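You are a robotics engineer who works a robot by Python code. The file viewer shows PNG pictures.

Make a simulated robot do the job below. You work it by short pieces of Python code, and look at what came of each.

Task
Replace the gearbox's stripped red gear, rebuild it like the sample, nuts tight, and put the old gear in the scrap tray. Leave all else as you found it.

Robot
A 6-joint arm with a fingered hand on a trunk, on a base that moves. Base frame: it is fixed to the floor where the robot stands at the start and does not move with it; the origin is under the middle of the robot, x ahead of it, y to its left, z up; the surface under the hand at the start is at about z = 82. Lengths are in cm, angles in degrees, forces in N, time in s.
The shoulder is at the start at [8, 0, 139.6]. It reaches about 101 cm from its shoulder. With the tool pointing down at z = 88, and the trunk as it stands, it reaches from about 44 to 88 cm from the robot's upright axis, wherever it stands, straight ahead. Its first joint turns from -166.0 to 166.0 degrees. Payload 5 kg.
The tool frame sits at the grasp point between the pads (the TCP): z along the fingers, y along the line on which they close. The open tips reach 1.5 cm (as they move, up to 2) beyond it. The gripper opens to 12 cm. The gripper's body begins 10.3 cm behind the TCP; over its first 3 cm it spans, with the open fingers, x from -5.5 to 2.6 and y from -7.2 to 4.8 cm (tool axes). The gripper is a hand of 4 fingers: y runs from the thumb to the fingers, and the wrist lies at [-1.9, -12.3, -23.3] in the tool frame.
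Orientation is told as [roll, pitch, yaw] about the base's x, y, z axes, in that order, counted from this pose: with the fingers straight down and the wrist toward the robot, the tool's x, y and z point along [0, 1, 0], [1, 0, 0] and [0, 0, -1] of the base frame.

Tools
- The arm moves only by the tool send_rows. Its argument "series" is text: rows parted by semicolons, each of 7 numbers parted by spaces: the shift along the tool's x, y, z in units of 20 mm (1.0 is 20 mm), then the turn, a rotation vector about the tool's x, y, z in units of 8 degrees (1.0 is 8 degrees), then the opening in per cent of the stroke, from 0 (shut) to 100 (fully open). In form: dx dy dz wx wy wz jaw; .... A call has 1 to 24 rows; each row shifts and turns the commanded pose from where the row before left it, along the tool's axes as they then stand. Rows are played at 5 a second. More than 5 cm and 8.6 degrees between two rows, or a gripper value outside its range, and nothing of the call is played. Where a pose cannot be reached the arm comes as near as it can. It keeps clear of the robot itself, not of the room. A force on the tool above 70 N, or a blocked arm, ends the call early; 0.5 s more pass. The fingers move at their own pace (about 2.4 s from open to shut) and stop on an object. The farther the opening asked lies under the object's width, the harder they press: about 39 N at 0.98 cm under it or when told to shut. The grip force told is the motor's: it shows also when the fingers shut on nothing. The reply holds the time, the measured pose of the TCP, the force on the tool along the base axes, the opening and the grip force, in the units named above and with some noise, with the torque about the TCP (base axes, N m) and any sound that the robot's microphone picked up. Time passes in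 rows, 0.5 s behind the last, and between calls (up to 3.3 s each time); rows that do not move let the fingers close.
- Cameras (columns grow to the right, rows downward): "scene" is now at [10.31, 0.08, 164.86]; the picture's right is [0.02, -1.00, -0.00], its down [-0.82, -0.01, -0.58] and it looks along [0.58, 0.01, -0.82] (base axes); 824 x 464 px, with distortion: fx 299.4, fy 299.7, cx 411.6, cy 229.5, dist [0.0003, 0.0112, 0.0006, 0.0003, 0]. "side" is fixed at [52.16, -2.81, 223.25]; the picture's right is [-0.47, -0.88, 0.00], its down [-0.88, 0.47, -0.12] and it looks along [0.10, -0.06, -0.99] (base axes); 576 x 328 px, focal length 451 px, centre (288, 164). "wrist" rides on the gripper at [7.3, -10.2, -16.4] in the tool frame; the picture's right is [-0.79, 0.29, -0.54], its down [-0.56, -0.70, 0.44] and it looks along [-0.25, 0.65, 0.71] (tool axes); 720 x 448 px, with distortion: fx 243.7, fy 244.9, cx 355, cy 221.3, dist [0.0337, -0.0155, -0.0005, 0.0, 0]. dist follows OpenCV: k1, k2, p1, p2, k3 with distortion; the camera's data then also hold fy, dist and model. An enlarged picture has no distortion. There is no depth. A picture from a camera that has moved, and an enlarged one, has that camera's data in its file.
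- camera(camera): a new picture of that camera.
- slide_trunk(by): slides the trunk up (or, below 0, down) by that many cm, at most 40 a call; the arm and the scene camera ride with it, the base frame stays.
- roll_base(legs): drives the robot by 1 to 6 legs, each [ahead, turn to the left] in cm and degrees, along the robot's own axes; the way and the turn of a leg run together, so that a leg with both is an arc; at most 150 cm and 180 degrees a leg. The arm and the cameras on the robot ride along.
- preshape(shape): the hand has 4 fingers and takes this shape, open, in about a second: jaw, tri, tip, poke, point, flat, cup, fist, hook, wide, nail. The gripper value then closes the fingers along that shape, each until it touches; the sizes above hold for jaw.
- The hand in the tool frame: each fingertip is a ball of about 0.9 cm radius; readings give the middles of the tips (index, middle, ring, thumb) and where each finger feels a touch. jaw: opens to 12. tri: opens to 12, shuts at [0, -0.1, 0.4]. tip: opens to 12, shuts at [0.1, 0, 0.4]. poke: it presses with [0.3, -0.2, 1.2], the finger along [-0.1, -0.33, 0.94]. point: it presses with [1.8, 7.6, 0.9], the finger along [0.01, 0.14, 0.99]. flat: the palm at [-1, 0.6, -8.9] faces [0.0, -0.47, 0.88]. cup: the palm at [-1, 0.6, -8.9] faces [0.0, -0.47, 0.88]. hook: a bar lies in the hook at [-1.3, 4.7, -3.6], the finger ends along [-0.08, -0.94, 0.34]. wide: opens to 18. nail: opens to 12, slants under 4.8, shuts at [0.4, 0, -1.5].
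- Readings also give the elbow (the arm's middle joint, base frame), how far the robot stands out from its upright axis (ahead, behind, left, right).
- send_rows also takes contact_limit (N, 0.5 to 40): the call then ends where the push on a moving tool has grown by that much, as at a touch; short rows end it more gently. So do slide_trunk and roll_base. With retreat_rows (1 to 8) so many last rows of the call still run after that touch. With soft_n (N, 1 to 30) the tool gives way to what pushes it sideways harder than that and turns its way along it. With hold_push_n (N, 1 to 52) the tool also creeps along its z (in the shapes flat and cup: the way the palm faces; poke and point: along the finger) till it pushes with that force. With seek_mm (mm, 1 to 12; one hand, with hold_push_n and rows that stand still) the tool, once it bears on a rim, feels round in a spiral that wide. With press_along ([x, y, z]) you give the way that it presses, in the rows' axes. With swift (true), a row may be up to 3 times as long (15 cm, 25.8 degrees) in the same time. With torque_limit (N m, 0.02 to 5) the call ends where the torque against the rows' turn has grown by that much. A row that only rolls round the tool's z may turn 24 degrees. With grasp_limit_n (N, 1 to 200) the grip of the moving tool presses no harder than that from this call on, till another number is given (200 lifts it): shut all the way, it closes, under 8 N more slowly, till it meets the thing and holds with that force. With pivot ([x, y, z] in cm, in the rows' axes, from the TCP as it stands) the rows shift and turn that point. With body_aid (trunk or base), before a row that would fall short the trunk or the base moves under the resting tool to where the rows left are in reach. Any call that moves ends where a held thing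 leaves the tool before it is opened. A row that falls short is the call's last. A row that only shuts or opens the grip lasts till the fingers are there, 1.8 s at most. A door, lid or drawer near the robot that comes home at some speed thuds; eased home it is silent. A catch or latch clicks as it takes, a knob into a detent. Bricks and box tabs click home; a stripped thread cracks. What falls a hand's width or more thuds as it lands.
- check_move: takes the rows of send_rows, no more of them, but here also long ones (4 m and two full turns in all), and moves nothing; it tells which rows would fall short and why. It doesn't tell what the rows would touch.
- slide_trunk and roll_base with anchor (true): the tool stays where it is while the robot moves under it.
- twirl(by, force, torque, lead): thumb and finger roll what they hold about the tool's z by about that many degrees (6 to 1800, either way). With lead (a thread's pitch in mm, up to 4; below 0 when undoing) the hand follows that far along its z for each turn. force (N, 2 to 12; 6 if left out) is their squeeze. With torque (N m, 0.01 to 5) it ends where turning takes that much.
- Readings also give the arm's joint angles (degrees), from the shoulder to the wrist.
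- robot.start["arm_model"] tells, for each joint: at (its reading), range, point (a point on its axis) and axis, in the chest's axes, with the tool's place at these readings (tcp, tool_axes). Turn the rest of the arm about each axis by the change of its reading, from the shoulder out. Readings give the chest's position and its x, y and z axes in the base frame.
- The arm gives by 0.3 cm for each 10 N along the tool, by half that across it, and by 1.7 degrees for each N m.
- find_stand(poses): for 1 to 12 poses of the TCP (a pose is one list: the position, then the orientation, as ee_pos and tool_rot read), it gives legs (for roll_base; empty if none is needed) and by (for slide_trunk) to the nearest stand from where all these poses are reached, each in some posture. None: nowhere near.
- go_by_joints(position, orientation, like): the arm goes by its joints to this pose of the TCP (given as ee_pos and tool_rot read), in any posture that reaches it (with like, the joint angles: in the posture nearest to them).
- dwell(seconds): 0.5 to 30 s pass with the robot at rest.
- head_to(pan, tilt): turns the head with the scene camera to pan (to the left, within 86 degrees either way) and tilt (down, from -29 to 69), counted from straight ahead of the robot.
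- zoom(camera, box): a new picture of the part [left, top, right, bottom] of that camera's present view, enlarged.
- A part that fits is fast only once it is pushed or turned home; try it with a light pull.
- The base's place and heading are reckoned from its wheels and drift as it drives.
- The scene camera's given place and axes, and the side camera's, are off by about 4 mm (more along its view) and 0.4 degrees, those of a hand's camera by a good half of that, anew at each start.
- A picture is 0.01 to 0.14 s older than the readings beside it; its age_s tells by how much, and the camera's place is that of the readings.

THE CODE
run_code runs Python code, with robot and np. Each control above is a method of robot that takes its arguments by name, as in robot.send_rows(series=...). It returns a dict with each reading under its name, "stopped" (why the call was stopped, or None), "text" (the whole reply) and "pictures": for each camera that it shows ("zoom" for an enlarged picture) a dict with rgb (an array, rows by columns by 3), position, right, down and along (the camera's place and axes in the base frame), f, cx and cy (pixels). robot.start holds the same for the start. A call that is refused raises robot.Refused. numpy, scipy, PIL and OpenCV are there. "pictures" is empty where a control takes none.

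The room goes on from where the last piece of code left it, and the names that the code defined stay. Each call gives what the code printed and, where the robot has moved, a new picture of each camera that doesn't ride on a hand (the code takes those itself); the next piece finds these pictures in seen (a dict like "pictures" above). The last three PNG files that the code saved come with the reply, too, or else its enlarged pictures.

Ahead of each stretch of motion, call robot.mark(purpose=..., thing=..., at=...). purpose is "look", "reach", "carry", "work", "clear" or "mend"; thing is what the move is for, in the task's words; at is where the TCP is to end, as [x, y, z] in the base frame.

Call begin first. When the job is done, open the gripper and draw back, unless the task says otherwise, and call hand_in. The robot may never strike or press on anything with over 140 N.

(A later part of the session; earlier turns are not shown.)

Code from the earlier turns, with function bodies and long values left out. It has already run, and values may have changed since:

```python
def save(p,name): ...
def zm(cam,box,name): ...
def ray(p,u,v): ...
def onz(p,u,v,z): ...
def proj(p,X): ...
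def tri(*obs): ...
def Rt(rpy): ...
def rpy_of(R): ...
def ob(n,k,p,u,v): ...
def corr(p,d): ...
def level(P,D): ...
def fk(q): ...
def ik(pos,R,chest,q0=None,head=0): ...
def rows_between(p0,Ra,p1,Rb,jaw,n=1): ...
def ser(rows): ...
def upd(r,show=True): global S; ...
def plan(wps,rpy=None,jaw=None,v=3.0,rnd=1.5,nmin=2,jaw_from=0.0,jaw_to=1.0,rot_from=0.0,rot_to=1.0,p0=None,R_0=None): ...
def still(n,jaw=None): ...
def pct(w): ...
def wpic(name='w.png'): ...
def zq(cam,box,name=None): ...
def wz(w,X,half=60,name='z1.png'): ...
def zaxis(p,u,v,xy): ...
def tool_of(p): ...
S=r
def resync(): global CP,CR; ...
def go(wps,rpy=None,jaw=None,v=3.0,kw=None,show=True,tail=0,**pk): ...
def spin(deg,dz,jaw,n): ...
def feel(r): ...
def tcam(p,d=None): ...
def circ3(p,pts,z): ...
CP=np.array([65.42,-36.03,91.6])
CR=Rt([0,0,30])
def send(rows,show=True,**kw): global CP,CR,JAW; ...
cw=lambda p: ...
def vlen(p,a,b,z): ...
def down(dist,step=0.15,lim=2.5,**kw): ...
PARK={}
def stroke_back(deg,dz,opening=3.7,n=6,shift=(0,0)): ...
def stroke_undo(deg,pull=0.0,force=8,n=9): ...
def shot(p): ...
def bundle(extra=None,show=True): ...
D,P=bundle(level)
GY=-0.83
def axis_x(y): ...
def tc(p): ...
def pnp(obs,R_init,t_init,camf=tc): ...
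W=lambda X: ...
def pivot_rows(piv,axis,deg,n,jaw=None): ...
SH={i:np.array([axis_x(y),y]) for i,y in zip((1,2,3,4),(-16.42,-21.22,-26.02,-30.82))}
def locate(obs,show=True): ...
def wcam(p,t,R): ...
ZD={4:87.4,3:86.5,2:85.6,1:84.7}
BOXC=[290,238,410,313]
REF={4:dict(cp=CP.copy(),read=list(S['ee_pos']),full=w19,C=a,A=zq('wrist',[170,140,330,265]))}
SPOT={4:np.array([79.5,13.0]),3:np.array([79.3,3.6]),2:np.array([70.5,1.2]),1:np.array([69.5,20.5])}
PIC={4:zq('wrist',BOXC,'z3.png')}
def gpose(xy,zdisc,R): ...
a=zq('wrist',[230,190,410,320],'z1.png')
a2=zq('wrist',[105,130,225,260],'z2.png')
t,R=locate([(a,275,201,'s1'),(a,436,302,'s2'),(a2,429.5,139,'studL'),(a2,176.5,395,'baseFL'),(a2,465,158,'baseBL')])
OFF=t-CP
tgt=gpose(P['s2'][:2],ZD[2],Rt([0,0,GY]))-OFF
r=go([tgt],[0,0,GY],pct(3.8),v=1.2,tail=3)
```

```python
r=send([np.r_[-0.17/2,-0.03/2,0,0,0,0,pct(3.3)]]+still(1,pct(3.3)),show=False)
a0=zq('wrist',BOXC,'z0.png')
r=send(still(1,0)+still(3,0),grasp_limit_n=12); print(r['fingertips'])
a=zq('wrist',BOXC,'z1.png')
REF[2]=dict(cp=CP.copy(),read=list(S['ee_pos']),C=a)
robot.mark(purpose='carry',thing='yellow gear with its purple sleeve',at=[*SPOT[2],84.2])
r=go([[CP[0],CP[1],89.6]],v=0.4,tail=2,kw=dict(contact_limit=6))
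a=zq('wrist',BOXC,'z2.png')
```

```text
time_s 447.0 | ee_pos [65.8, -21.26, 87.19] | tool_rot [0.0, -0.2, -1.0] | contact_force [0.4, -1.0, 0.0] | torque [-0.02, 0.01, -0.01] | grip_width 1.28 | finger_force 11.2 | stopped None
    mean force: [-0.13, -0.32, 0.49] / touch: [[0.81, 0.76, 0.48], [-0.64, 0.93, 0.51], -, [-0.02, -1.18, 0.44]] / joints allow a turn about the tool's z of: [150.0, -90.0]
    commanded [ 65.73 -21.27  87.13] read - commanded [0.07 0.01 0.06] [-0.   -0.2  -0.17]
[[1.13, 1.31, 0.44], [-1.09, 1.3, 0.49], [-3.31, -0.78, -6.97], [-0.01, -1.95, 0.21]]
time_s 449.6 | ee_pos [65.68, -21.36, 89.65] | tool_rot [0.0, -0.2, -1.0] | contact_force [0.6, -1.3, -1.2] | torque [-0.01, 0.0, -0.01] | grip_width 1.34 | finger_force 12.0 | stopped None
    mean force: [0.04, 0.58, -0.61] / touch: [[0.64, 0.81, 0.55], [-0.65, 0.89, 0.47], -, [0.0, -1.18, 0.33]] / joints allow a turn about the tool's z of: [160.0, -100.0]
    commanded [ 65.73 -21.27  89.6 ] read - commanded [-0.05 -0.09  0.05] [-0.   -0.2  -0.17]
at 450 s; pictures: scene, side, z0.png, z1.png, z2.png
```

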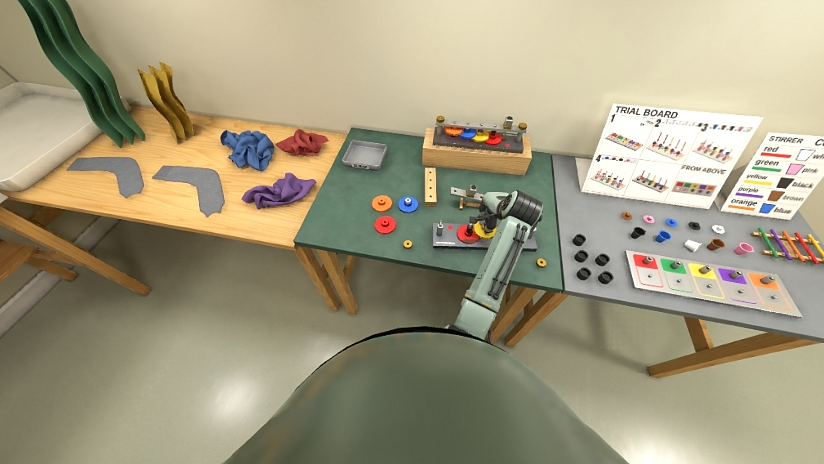

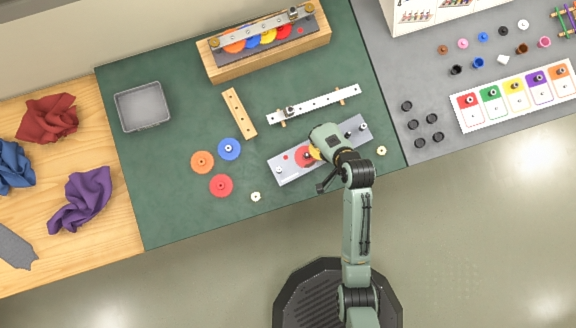

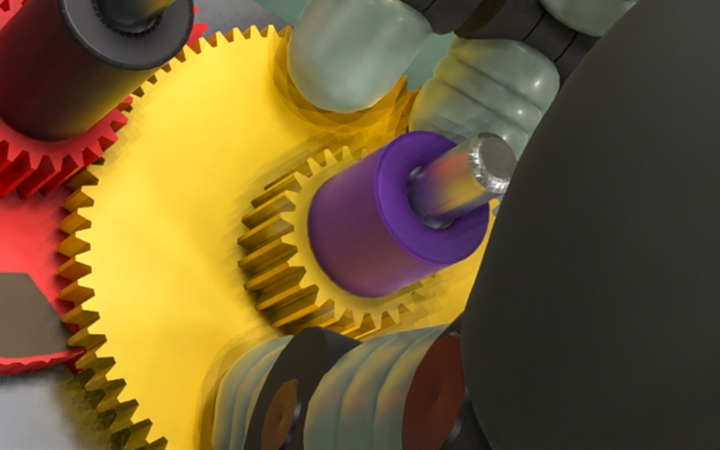

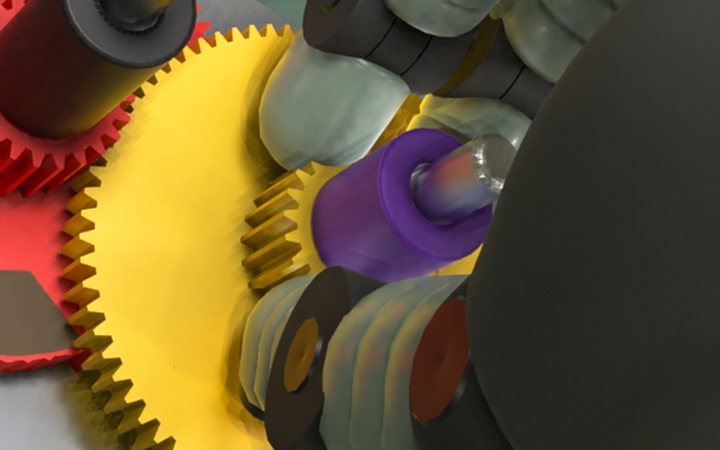

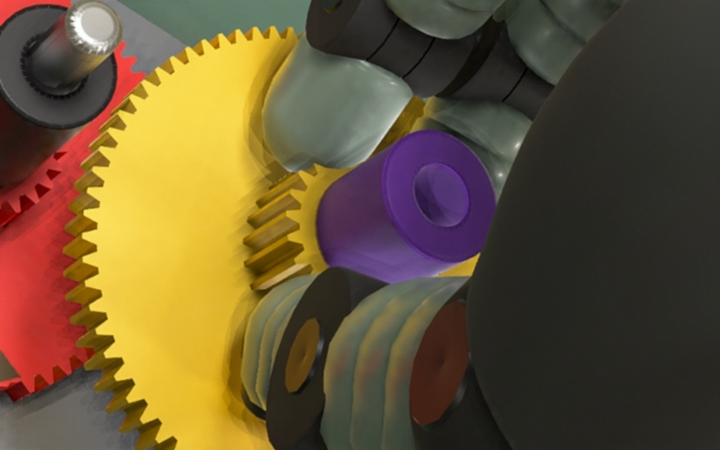

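```python
r=go([[CP[0],CP[1],93.0]],v=0.5,tail=1,kw=dict(contact_limit=6))
a=zq('wrist',BOXC,'z1.png'); REF[2]['held']=a; b=zq('scene',[450,200,530,260],'z2.png')
```

```text
time_s 452.2 | ee_pos [65.65, -21.3, 93.08] | tool_rot [0.0, -0.2, -1.0] | contact_force [-0.2, -0.4, -1.5] | torque [-0.03, 0.02, -0.03] | grip_width 1.33 | finger_force 11.9 | stopped None
    touch: [[0.79, 0.71, 0.48], [-0.77, 0.76, 0.49], -, [-0.11, -1.18, 0.36]] / joints allow a turn about the tool's z of: [120.0, -110.0]
    commanded [ 65.73 -21.27  93.  ] read - commanded [-0.08 -0.03  0.08] [-0.   -0.2  -0.17]
at 452 s; pictures: scene, side, z1.png, z2.png
```

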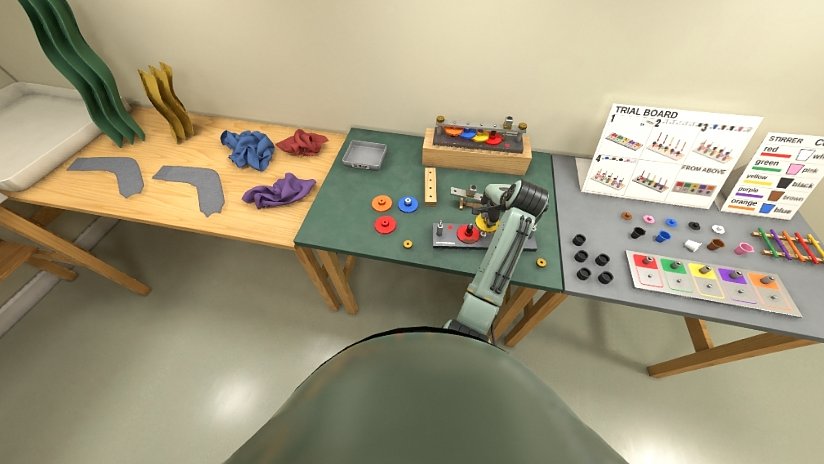

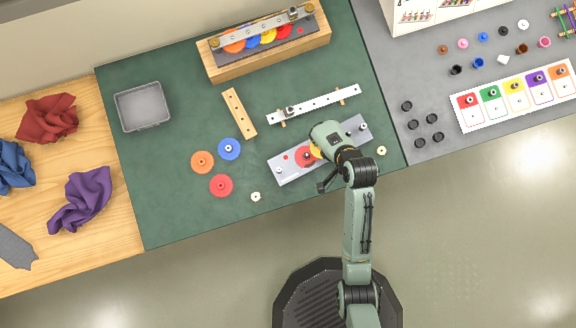

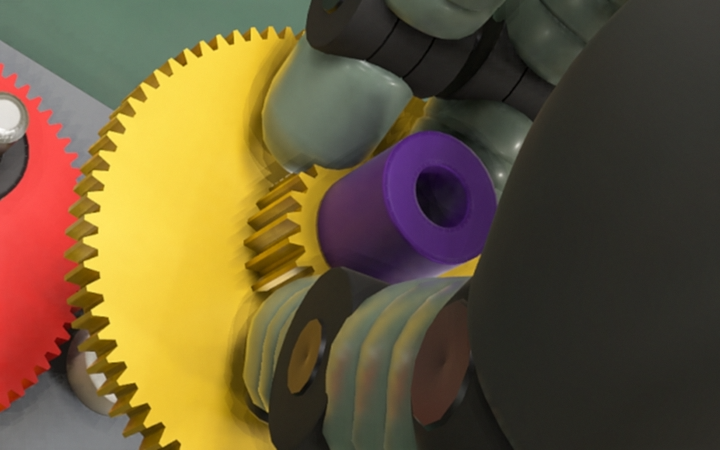

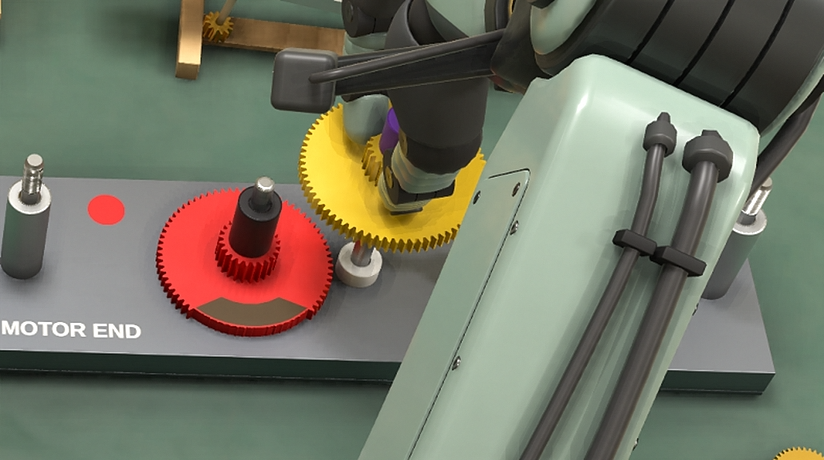

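```python
r=go([[CP[0],CP[1],95.0],[69,-8,95.0],[*SPOT[2],94],[*SPOT[2],85.0]],v=2.4,rnd=4)
r=down(1.3,0.11,1.8)
PARK[2]=CP.copy()
a=zq('wrist',BOXC,'z1.png')
```

```text
time_s 456.8 | ee_pos [70.52, 1.15, 85.05] | tool_rot [0.0, -0.2, -1.0] | contact_force [-0.9, -0.2, -0.2] | torque [0.0, 0.0, -0.02] | grip_width 1.19 | finger_force 12.6 | stopped None
    touch: [[0.78, 0.85, 0.46], [-0.73, 0.85, 0.5], -, [0.01, -1.22, 0.43]] / joints allow a turn about the tool's z of: [120.0, -100.0]
    commanded [70.5  1.2 85. ] read - commanded [ 0.02 -0.05  0.05] [-0.   -0.2  -0.17]
time_s 459.2 | ee_pos [70.56, 1.21, 84.26] | tool_rot [0.0, -0.3, -1.0] | contact_force [-0.5, 0.5, -0.5] | torque [0.0, -0.02, -0.02] | grip_width 1.26 | finger_force 12.1 | stopped stopped in row 10: the force on the tool changed by as much as was asked; the commanded pose now lies on the row's line, as far along as the tool got
    touch: [[0.78, 0.77, 0.49], [-0.82, 0.79, 0.55], -, [-0.01, -1.28, 0.35]] / joints allow a turn about the tool's z of: [110.0, -100.0] / stopped in row 10: the force on the tool changed by as much as was asked; the commanded pose now lies on the row's line, as far along as the tool got
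    commanded [70.5   1.2  84.26] read - commanded [0.06 0.01 0.  ] [-0.   -0.3  -0.17]
at 459 s; pictures: scene, side, z1.png
```

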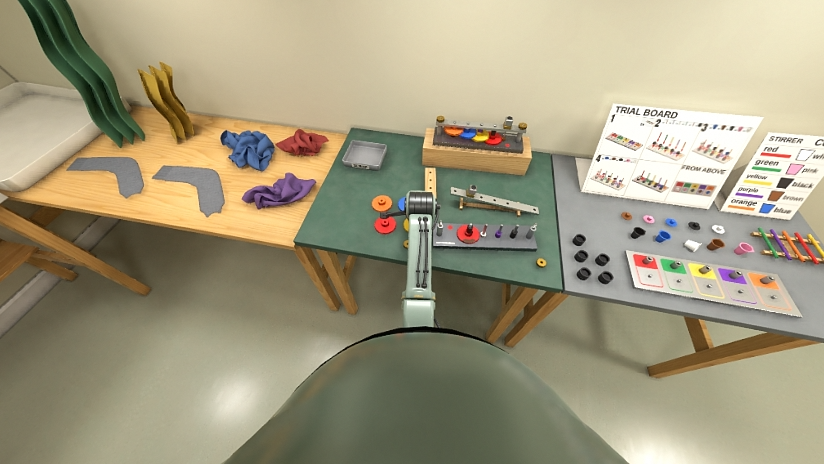

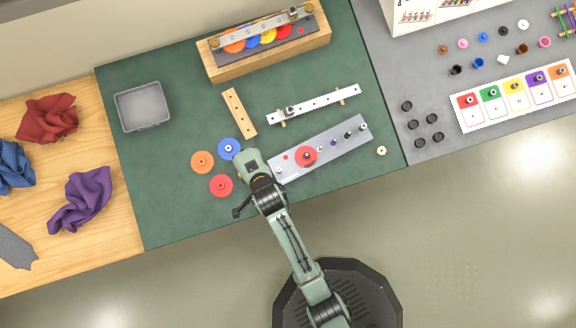

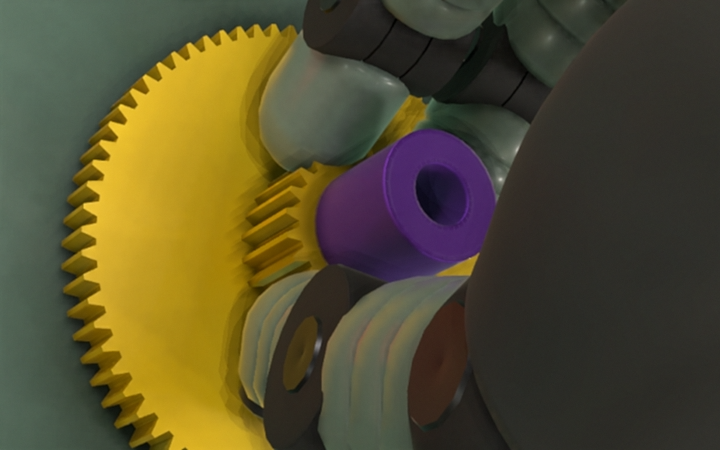

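```python
robot.mark(purpose='clear',thing='yellow gear with its purple sleeve',at=[*SPOT[2],89])
send(still(1,pct(3.8)),show=False); PIC[2]=zq('wrist',BOXC,'z3.png')
robot.mark(purpose='reach',thing='stripped red gear with its black sleeve',at=[*SH[1],86.2])
tgt=gpose(P['s1'][:2],ZD[1],Rt([0,0,GY]))-np.array([-0.05,0.0,0.03])
r=go([[*SPOT[2],94.5],[tgt[0],tgt[1],94.5],[tgt[0],tgt[1],88.2]],[0,0,GY],v=2.8,rnd=3,tail=1)
w22=wpic('w0.png'); a=zq('wrist',BOXC,'z1.png'); a2=zq('wrist',[140,160,300,290],'z2.png')
```

```text
time_s 465.0 | ee_pos [65.86, -16.41, 88.18] | tool_rot [0.0, -0.2, -1.0] | contact_force [0.4, 0.1, 0.4] | torque [0.01, -0.02, 0.02] | grip_width 3.73 | finger_force 0.2 | stopped None
    joints allow a turn about the tool's z of: [130.0, -110.0]
    commanded [ 65.78 -16.45  88.2 ] read - commanded [ 0.08  0.04 -0.02] [-0.   -0.2  -0.17]
at 465 s; pictures: scene, side, w0.png, z1.png, z2.png
```

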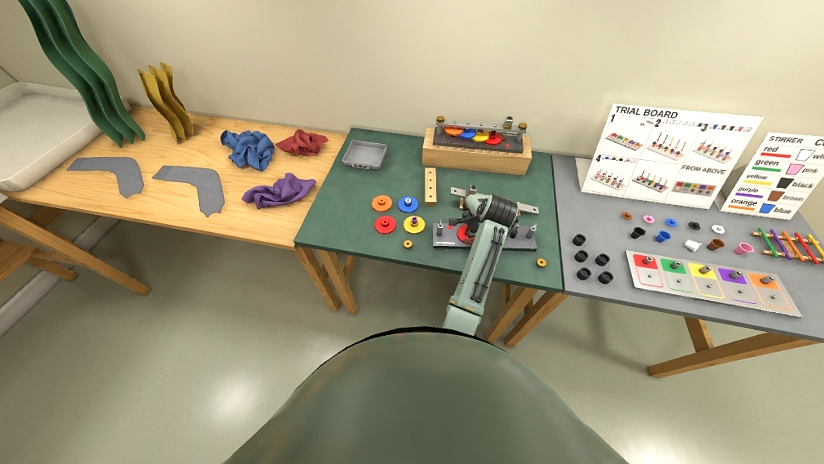

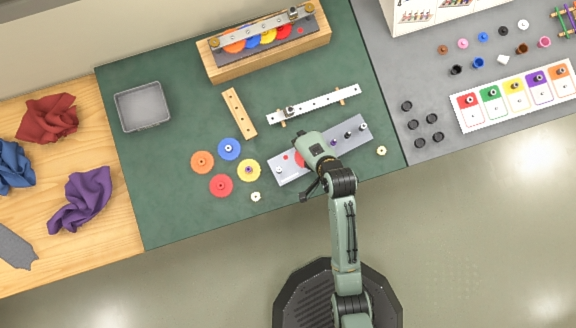

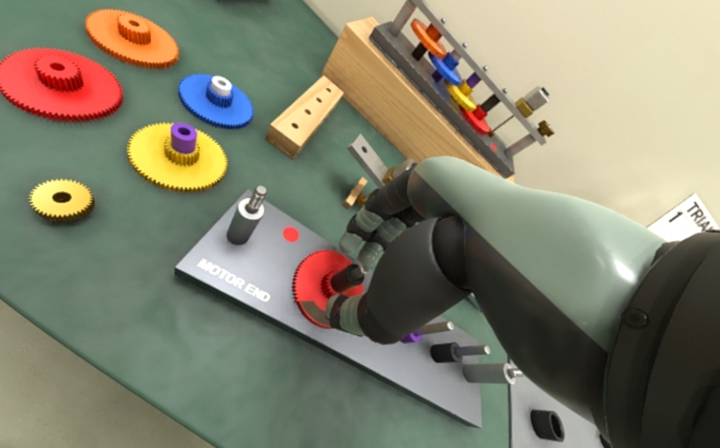

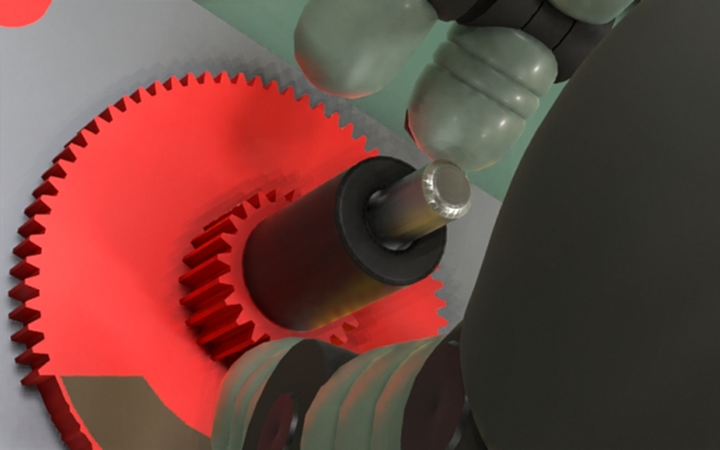

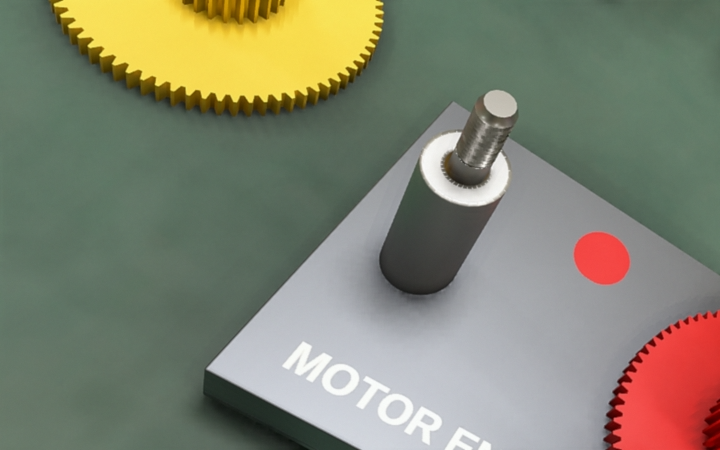

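```python
t,R=locate([(a,451,186,'s1'),(a2,500,104,'studL'),(a2,205,369,'baseFL'),(a2,452,102,'baseBL')])
OFF=t-CP
a3=zq('wrist',[400,305,540,430],'z2.png')
tgt=gpose(P['s1'][:2],ZD[1],Rt([0,0,GY]))-OFF
r=go([tgt],[0,0,GY],pct(3.4),v=1.0,tail=2)
a0=zq('wrist',BOXC,'z1.png')
```

```text
located [ 65.86 -16.42  88.18] [-0.04 -0.25 -1.12] minus commanded [ 0.08  0.03 -0.02] res [0.03 0.03 0.01 0.03]
time_s 466.4 | ee_pos [65.62, -16.5, 86.32] | tool_rot [0.0, -0.2, -1.0] | contact_force [1.0, 0.4, 2.6] | torque [0.01, 0.04, -0.03] | grip_width 3.45 | finger_force 0.0 | stopped None
    mean force: [0.31, -0.12, 0.66] / touch: [-, -, -, [0.54, -3.06, 1.51]] / joints allow a turn about the tool's z of: [150.0, -100.0]
    commanded [ 65.65 -16.49  86.25] read - commanded [-0.03 -0.01  0.07] [-0.   -0.2  -0.17]
at 466 s; pictures: scene, side, z2.png, z1.png
```

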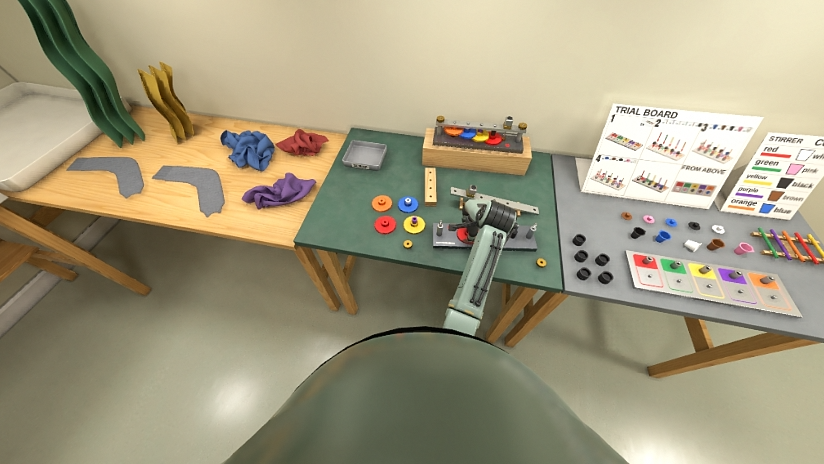

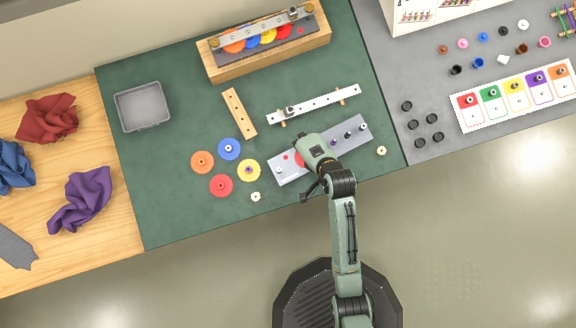

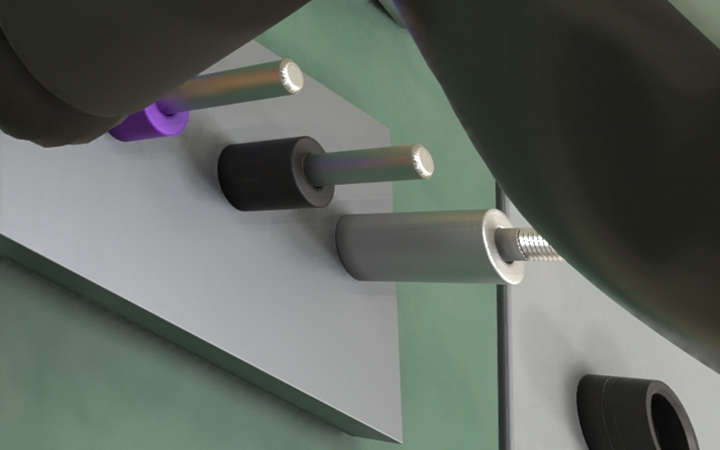

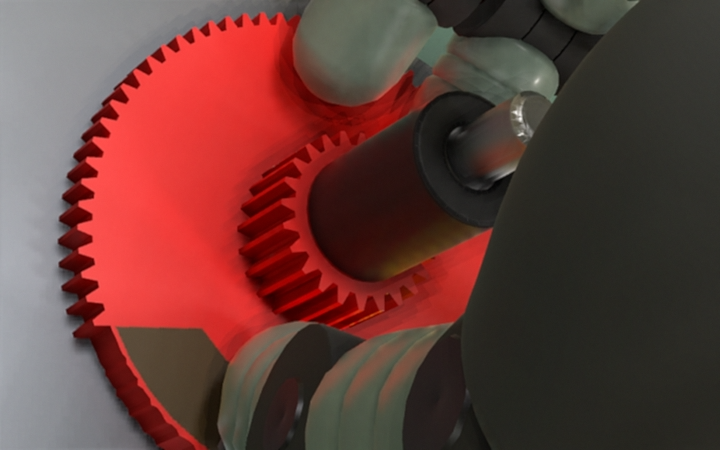

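```python
r=send([np.r_[0.11/2,0.08/2,-0.02/2,0,0,0,pct(3.05)]]+still(1,pct(3.05)),show=False)
r=send(still(1,0)+still(3,0),grasp_limit_n=12); print(r['fingertips'])
a=zq('wrist',BOXC,'z1.png')
REF[1]=dict(cp=CP.copy(),read=list(S['ee_pos']),C=a,A=zq('wrist',[140,140,300,290]))
robot.mark(purpose='carry',thing='stripped red gear with its black sleeve',at=[*SPOT[1],84.2])
r=go([[CP[0],CP[1],89.2]],v=0.4,tail=2,kw=dict(contact_limit=6))
a=zq('wrist',BOXC,'z2.png')
```

```text
time_s 469.2 | ee_pos [65.61, -16.44, 86.23] | tool_rot [0.0, -0.2, -1.1] | contact_force [-1.1, 0.4, 0.7] | torque [0.0, -0.01, 0.03] | grip_width 1.15 | finger_force 11.8 | stopped None
    mean force: [-0.81, 0.06, 1.26] / touch: [[0.86, 0.85, 0.55], [-0.77, 1.02, 0.51], -, [0.04, -1.05, 0.5]] / joints allow a turn about the tool's z of: [150.0, -100.0]
    commanded [ 65.73 -16.38  86.27] read - commanded [-0.12 -0.06 -0.04] [-0.   -0.2  -0.27]
[[1.16, 1.55, 0.49], [-1.2, 1.52, 0.49], [-3.26, -0.54, -7.63], [0.02, -1.7, 0.44]]
time_s 472.0 | ee_pos [65.63, -16.28, 89.16] | tool_rot [0.0, -0.2, -1.0] | contact_force [0.0, 0.2, -0.2] | torque [-0.03, -0.01, 0.01] | grip_width 1.2 | finger_force 12.1 | stopped None
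    mean force: [-0.36, -0.29, -0.66] / touch: [[0.81, 0.96, 0.6], [-0.84, 0.96, 0.44], -, [0.08, -1.03, 0.38]] / joints allow a turn about the tool's z of: [120.0, -110.0]
    commanded [ 65.73 -16.38  89.2 ] read - commanded [-0.1   0.1  -0.04] [-0.   -0.2  -0.17]
at 472 s; pictures: scene, side, z1.png, z2.png
```

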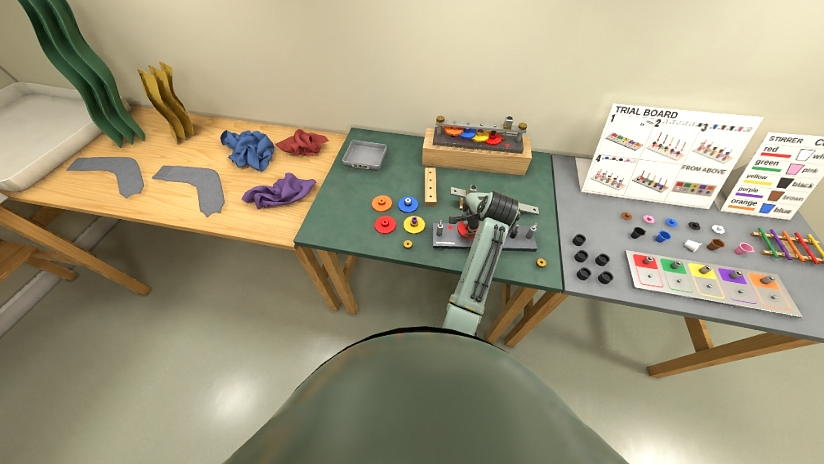

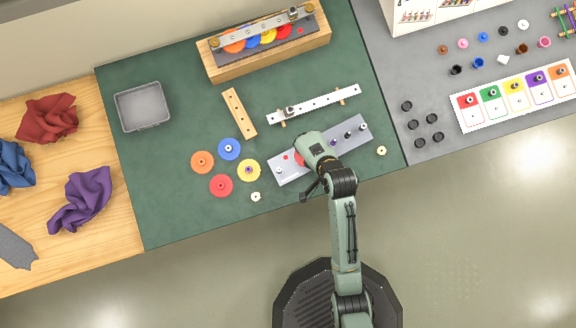

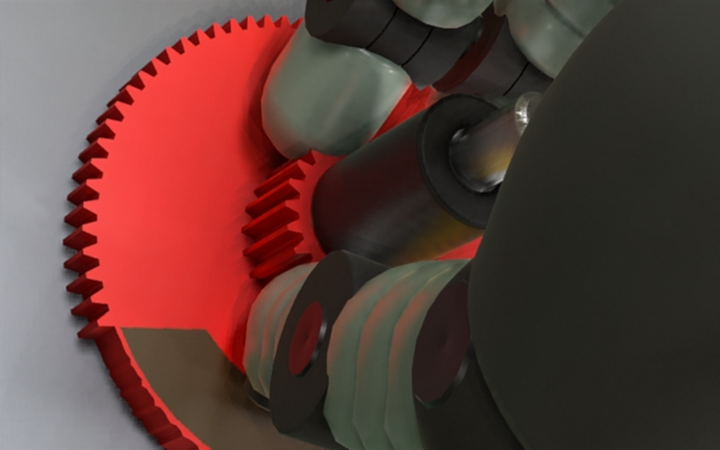

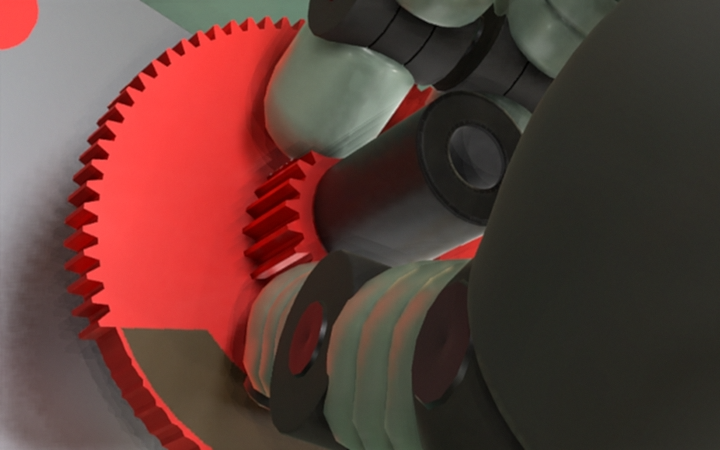

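```python
r=go([[CP[0],CP[1],92.7]],v=0.5,tail=1,kw=dict(contact_limit=6))
a=zq('wrist',BOXC,'z1.png'); REF[1]['held']=a
w23=wpic('w0.png'); a2=zq('wrist',[160,170,320,300],'z2.png'); REF[1]['offA']=a2; REF[1]['offB']=zq('wrist',[380,300,520,430])
```

```text
time_s 474.6 | ee_pos [65.6, -16.31, 92.69] | tool_rot [0.0, -0.3, -1.1] | contact_force [0.3, 0.5, -1.7] | torque [-0.03, -0.02, 0.01] | grip_width 1.2 | finger_force 11.8 | stopped None
    touch: [[0.8, 1.03, 0.54], [-0.82, 0.93, 0.55], -, [-0.02, -0.93, 0.35]] / joints allow a turn about the tool's z of: [110.0, -100.0]
    commanded [ 65.73 -16.38  92.7 ] read - commanded [-0.13  0.07 -0.01] [-0.01 -0.3  -0.27]
at 475 s; pictures: scene, side, z1.png, w0.png, z2.png
```

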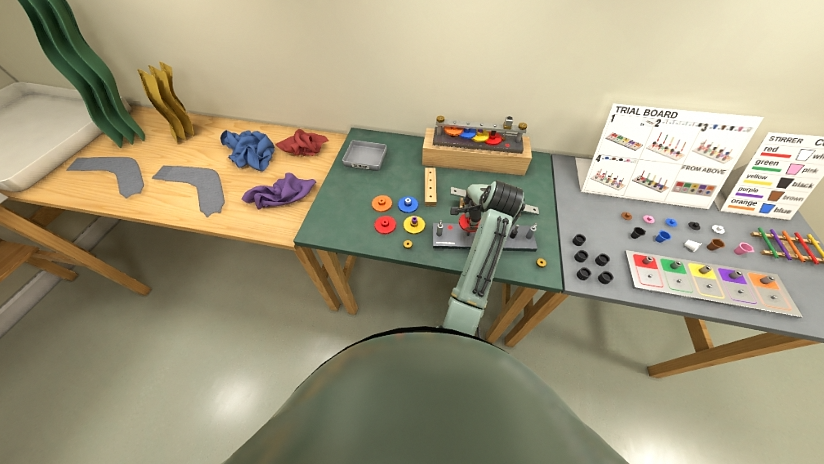

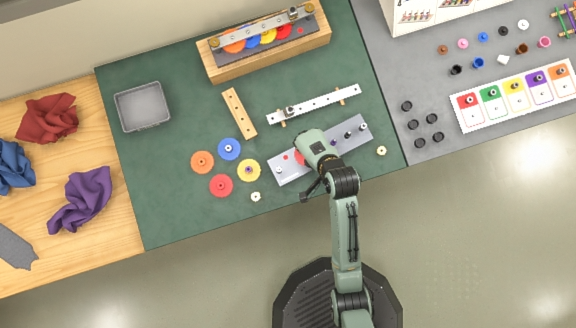

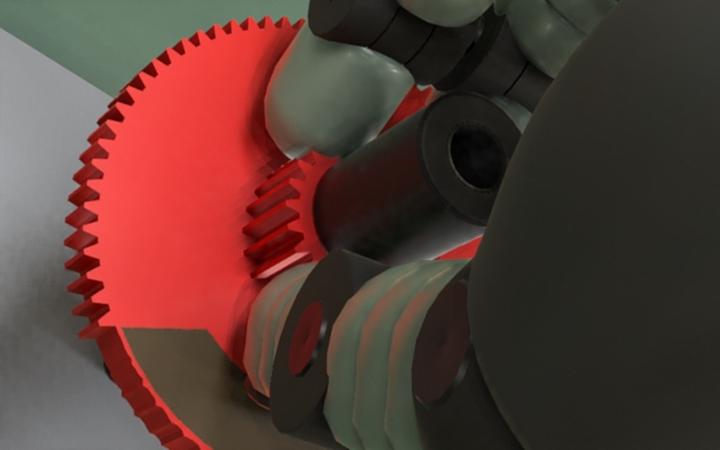

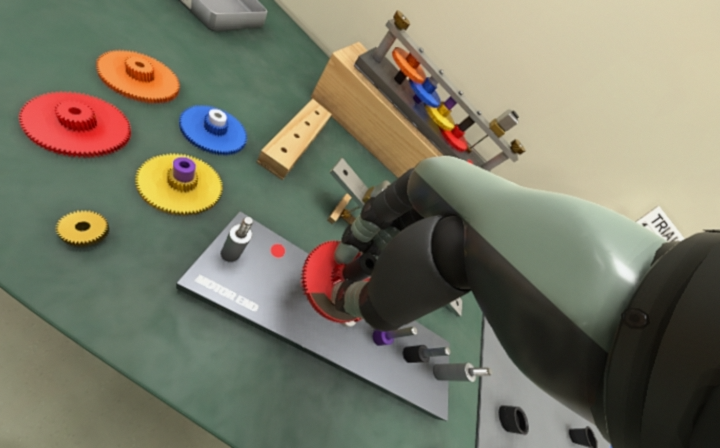

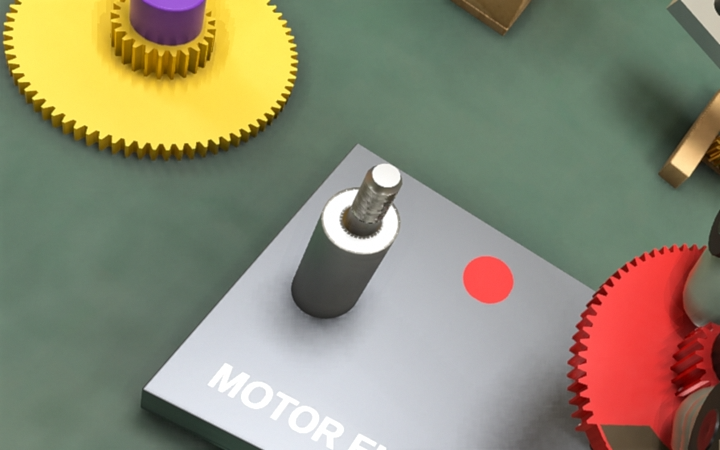

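```python
r=go([[CP[0],CP[1],95.0],[66.5,-4,95.0],[*SPOT[1],92],[*SPOT[1],85.0]],v=2.4,rnd=5)
r=down(1.3,0.11,1.8)
PARK[1]=CP.copy()
a=zq('wrist',BOXC,'z1.png'); b=zq('scene',[425,200,545,260],'z2.png'); SC_EMPTY=b
```

```text
time_s 479.8 | ee_pos [69.76, 20.47, 84.88] | tool_rot [0.0, -0.2, -1.0] | contact_force [0.7, 1.0, -0.8] | torque [-0.01, -0.03, 0.0] | grip_width 1.21 | finger_force 12.1 | stopped None
    touch: [[0.66, 0.97, 0.51], [-0.91, 1.01, 0.5], -, [0.01, -0.96, 0.44]] / joints allow a turn about the tool's z of: [80.0, -110.0]
    commanded [69.5 20.5 85. ] read - commanded [ 0.26 -0.03 -0.12] [-0.   -0.2  -0.17]
time_s 482.0 | ee_pos [69.86, 20.54, 84.29] | tool_rot [0.0, -0.2, -1.0] | contact_force [-0.6, -0.5, 0.7] | torque [0.01, -0.01, 0.0] | grip_width 1.21 | finger_force 11.7 | stopped stopped in row 9: the force on the tool changed by as much as was asked; the commanded pose now lies on the row's line, as far along as the tool got
    touch: [[0.66, 1.04, 0.5], [-0.79, 0.96, 0.49], -, [-0.04, -1.1, 0.39]] / joints allow a turn about the tool's z of: [80.0, -100.0] / stopped in row 9: the force on the tool changed by as much as was asked; the commanded pose now lies on the row's line, as far along as the tool got
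    commanded [69.5  20.5  84.29] read - commanded [0.36 0.04 0.  ] [-0.   -0.2  -0.17]
at 482 s; pictures: scene, side, z1.png, z2.png
```

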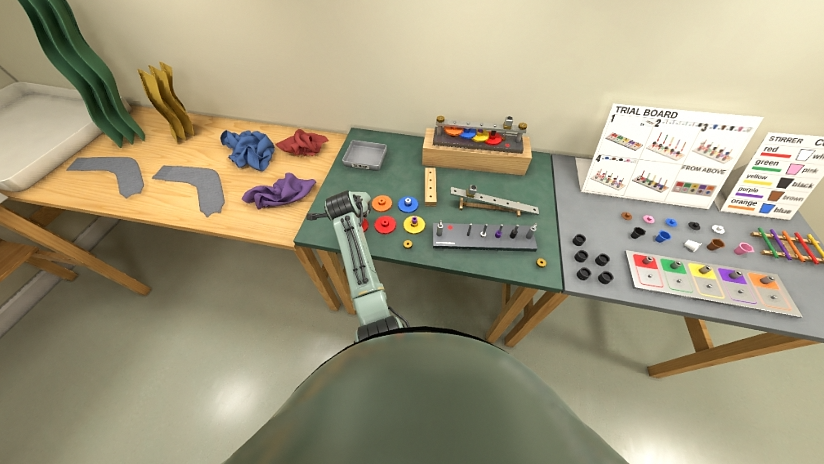

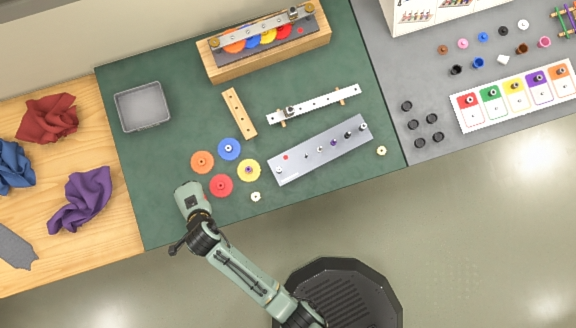

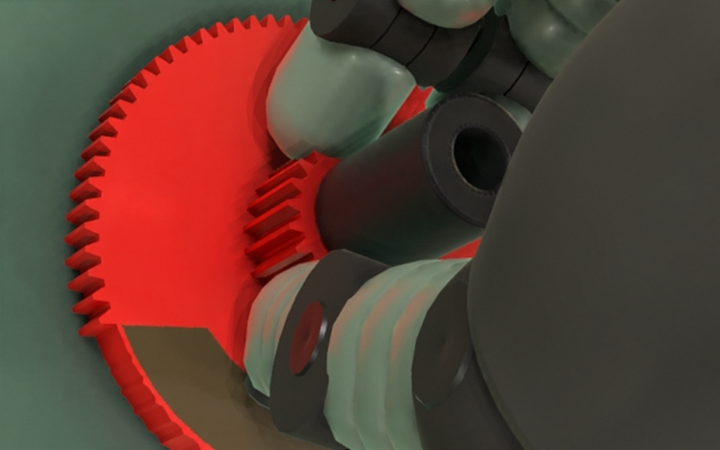

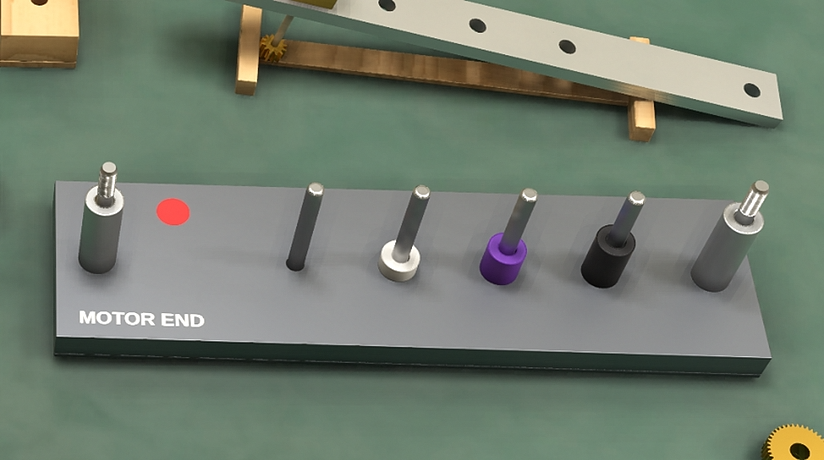

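```python
t1=zq('scene',[432,216,492,242],'z2.png'); t2=zq('scene',[482,216,542,242],'z3.png')
robot.mark(purpose='clear',thing='stripped red gear',at=[*SPOT[1],89])
send(still(1,pct(3.8)),show=False); PIC[1]=zq('wrist',BOXC)
robot.mark(purpose='reach',thing='new red gear',at=[70.3,11.0,84.25])
tgt=gpose(P['new'][:2],82.7,Rt([0,0,GY]))-np.array([0.1,0.0,0.0])
r=go([[*SPOT[1],89.5],[tgt[0],tgt[1],89.5],[tgt[0],tgt[1],85.7]],[0,0,GY],v=2.2,rnd=3,tail=1)
a=zq('wrist',BOXC,'z1.png')
```

```text
time_s 486.7 | ee_pos [70.16, 10.96, 85.51] | tool_rot [0.0, -0.2, -1.0] | contact_force [0.5, -0.5, -0.6] | torque [0.04, 0.05, -0.02] | grip_width 3.67 | finger_force 0.0 | stopped None
    joints allow a turn about the tool's z of: [100.0, -110.0]
    commanded [70.26 11.02 85.7 ] read - commanded [-0.1  -0.06 -0.19] [-0.   -0.2  -0.17]
at 487 s; pictures: scene, side, z2.png, z3.png, z1.png
```

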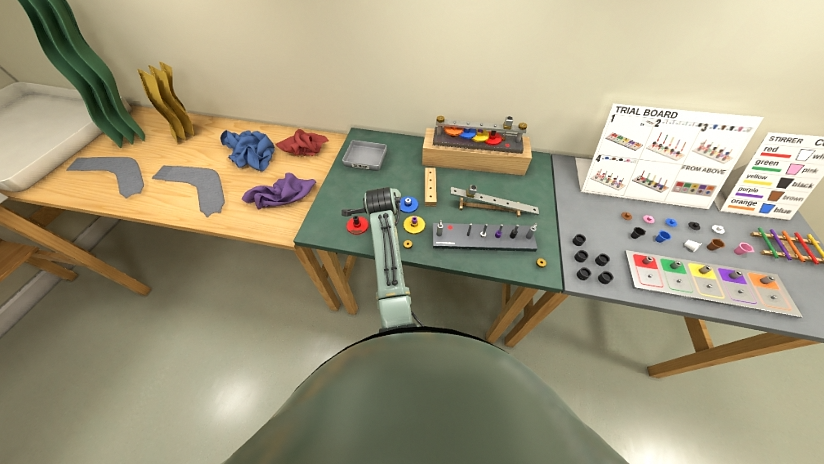

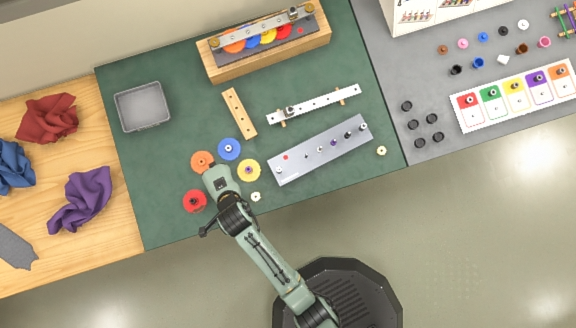

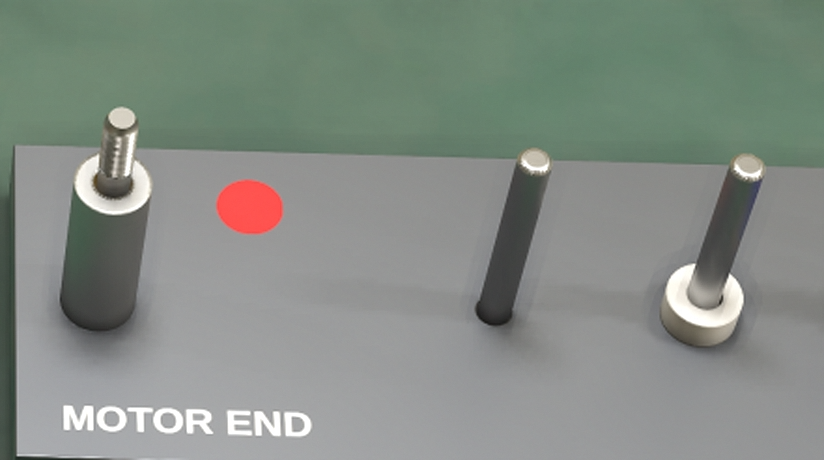

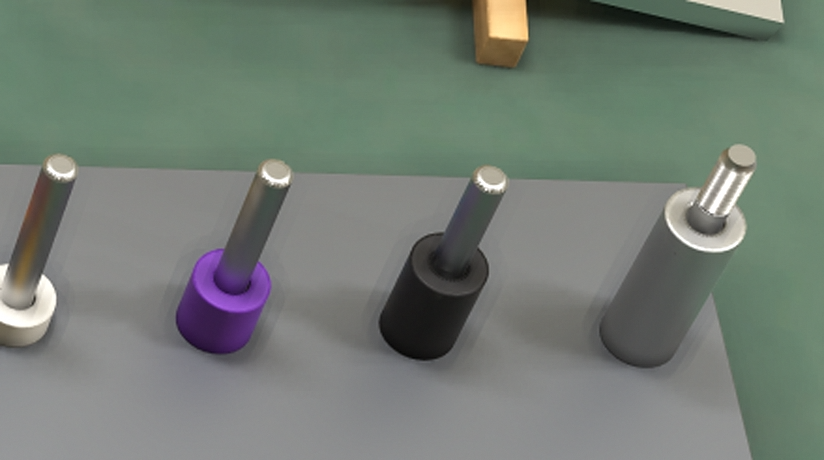

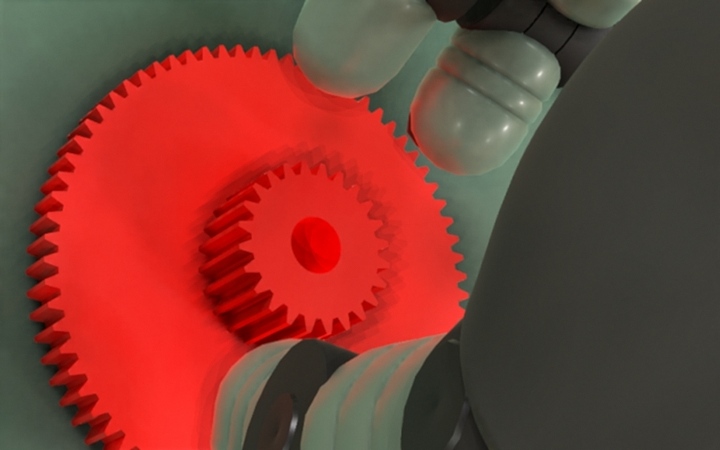

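```python
def scene_tips(obs):
    out={n:onz(corr(p,D['scene']),u,v,P[n][2]) for p,u,v,n in obs}
    eL=out['studL']-P['studL'];eR=out['studR']-P['studR']
    for n in out:
        f=(P[n][1]-P['studL'][1])/(P['studR'][1]-P['studL'][1]); out[n]=out[n]-(eL*(1-f)+eR*f)
    print('stud errors',eL,eR); return out
TIP=scene_tips([(t1,121.5,117.5,'studL'),(t1,535,159.5,'s1'),(t1,748,164.5,'s2'),(t2,274.5,170.5,'s3'),(t2,491,177,'s4'),(t2,741.5,155,'studR')])
for n in TIP: print(n,TIP[n],TIP[n]-P[n])
g=onz(tc(a),316,245,1.72); print(g)
tgt=CP+CR@np.r_[g[:2]-[0.04,-0.08],0]; tgt[2]=84.24
r=go([tgt],[0,0,GY],pct(3.4),v=0.8,tail=2)
a0=zq('wrist',BOXC,'z1.png')
```

```text
stud errors [ 0.03 -0.04  0.  ] [ 0.09 -0.06  0.  ]
studL [65.78 -7.05 91.06] [0. 0. 0.]
s1 [ 65.63 -16.45  89.93] [ 0.01 -0.03  0.  ]
s2 [ 65.6  -21.24  89.92] [ 0.04 -0.01  0.  ]
s3 [ 65.54 -26.02  89.93] [0.06 0.01 0.  ]
s4 [ 65.46 -30.85  89.93] [ 0.03 -0.02  0.  ]
studR [ 65.36 -36.05  91.04] [0. 0. 0.]
[ 0.05 -0.    1.72]
time_s 487.8 | ee_pos [70.32, 11.07, 84.32] | tool_rot [0.0, -0.2, -1.0] | contact_force [0.7, -0.6, 1.2] | torque [0.0, 0.04, 0.02] | grip_width 3.39 | finger_force 0.0 | stopped None
    mean force: [0.14, 0.13, 0.91] / touch: [-, -, -, [0.53, -3.25, 1.67]] / joints allow a turn about the tool's z of: [100.0, -110.0]
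    commanded [70.33 11.02 84.24] read - commanded [-0.01  0.05  0.08] [-0.   -0.2  -0.17]
at 488 s; pictures: scene, side, z1.png
```

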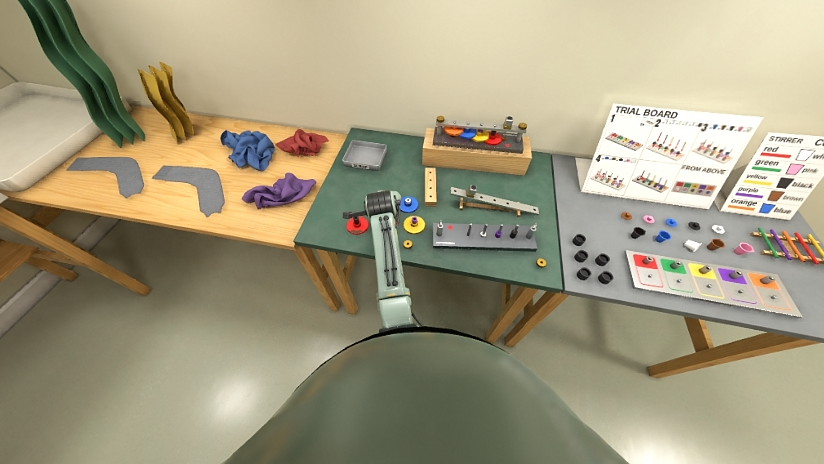

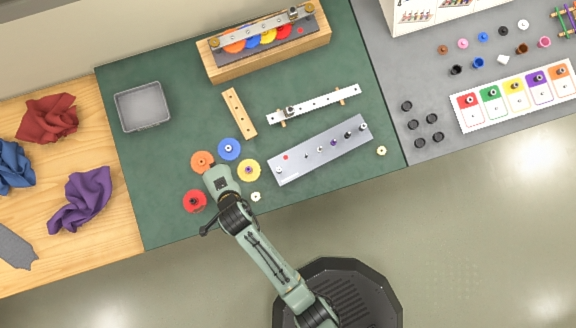

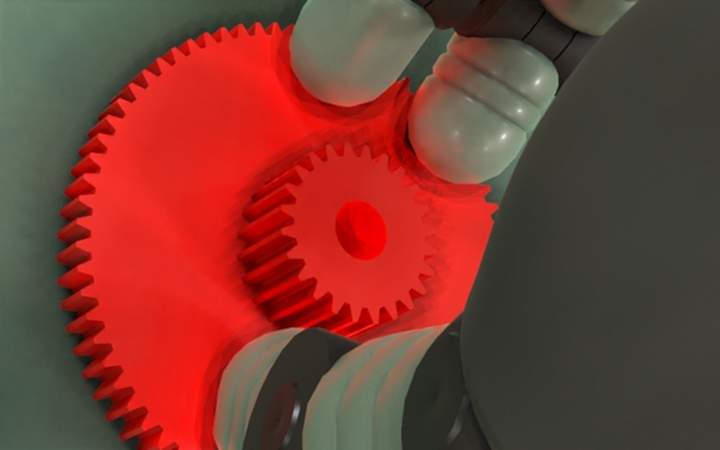

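```python
r=send(still(1,0)+still(3,0),grasp_limit_n=13); print(r['fingertips'])
a0=zq('wrist',BOXC,'z0.png')
robot.mark(purpose='carry',thing='new red gear',at=[65.7,-16.4,86.25])
r=go([[CP[0],CP[1],94.0],[67,-4,95.3],[65.72,-16.42,95.0],[65.72,-16.42,92.7]],[0,0,GY],v=2.6,rnd=4,tail=2)
a=zq('wrist',BOXC,'z1.png'); a2=zq('wrist',[160,170,320,300],'z2.png'); a3=zq('wrist',[380,300,520,430],'z3.png')
```

```text
time_s 489.8 | ee_pos [70.32, 11.07, 84.28] | tool_rot [0.0, -0.3, -1.0] | contact_force [0.0, 0.1, 0.2] | torque [0.02, -0.05, -0.01] | grip_width 1.39 | finger_force 12.8 | stopped None
    mean force: [0.09, -0.06, 1.0] / touch: [[0.83, 1.0, 0.62], [-0.77, 0.95, 0.53], -, [0.18, -1.16, 0.43]] / joints allow a turn about the tool's z of: [100.0, -110.0]
    commanded [70.33 11.02 84.24] read - commanded [-0.01  0.05  0.04] [-0.   -0.3  -0.17]
[[1.08, 1.42, 0.51], [-1.12, 1.52, 0.51], [-3.23, -0.71, -7.49], [-0.01, -1.79, 0.32]]
time_s 494.7 | ee_pos [65.67, -16.44, 92.64] | tool_rot [0.0, -0.2, -1.0] | contact_force [0.1, -0.1, -0.3] | torque [0.03, 0.01, 0.02] | grip_width 1.39 | finger_force 13.3 | stopped None
    mean force: [-0.32, 0.22, -0.34] / touch: [[0.73, 0.97, 0.56], [-0.81, 0.92, 0.53], -, [0.19, -1.11, 0.35]] / joints allow a turn about the tool's z of: [110.0, -100.0]
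    commanded [ 65.72 -16.42  92.7 ] read - commanded [-0.05 -0.02 -0.06] [-0.   -0.2  -0.17]
at 495 s; pictures: scene, side, z1.png, z2.png, z3.png
```

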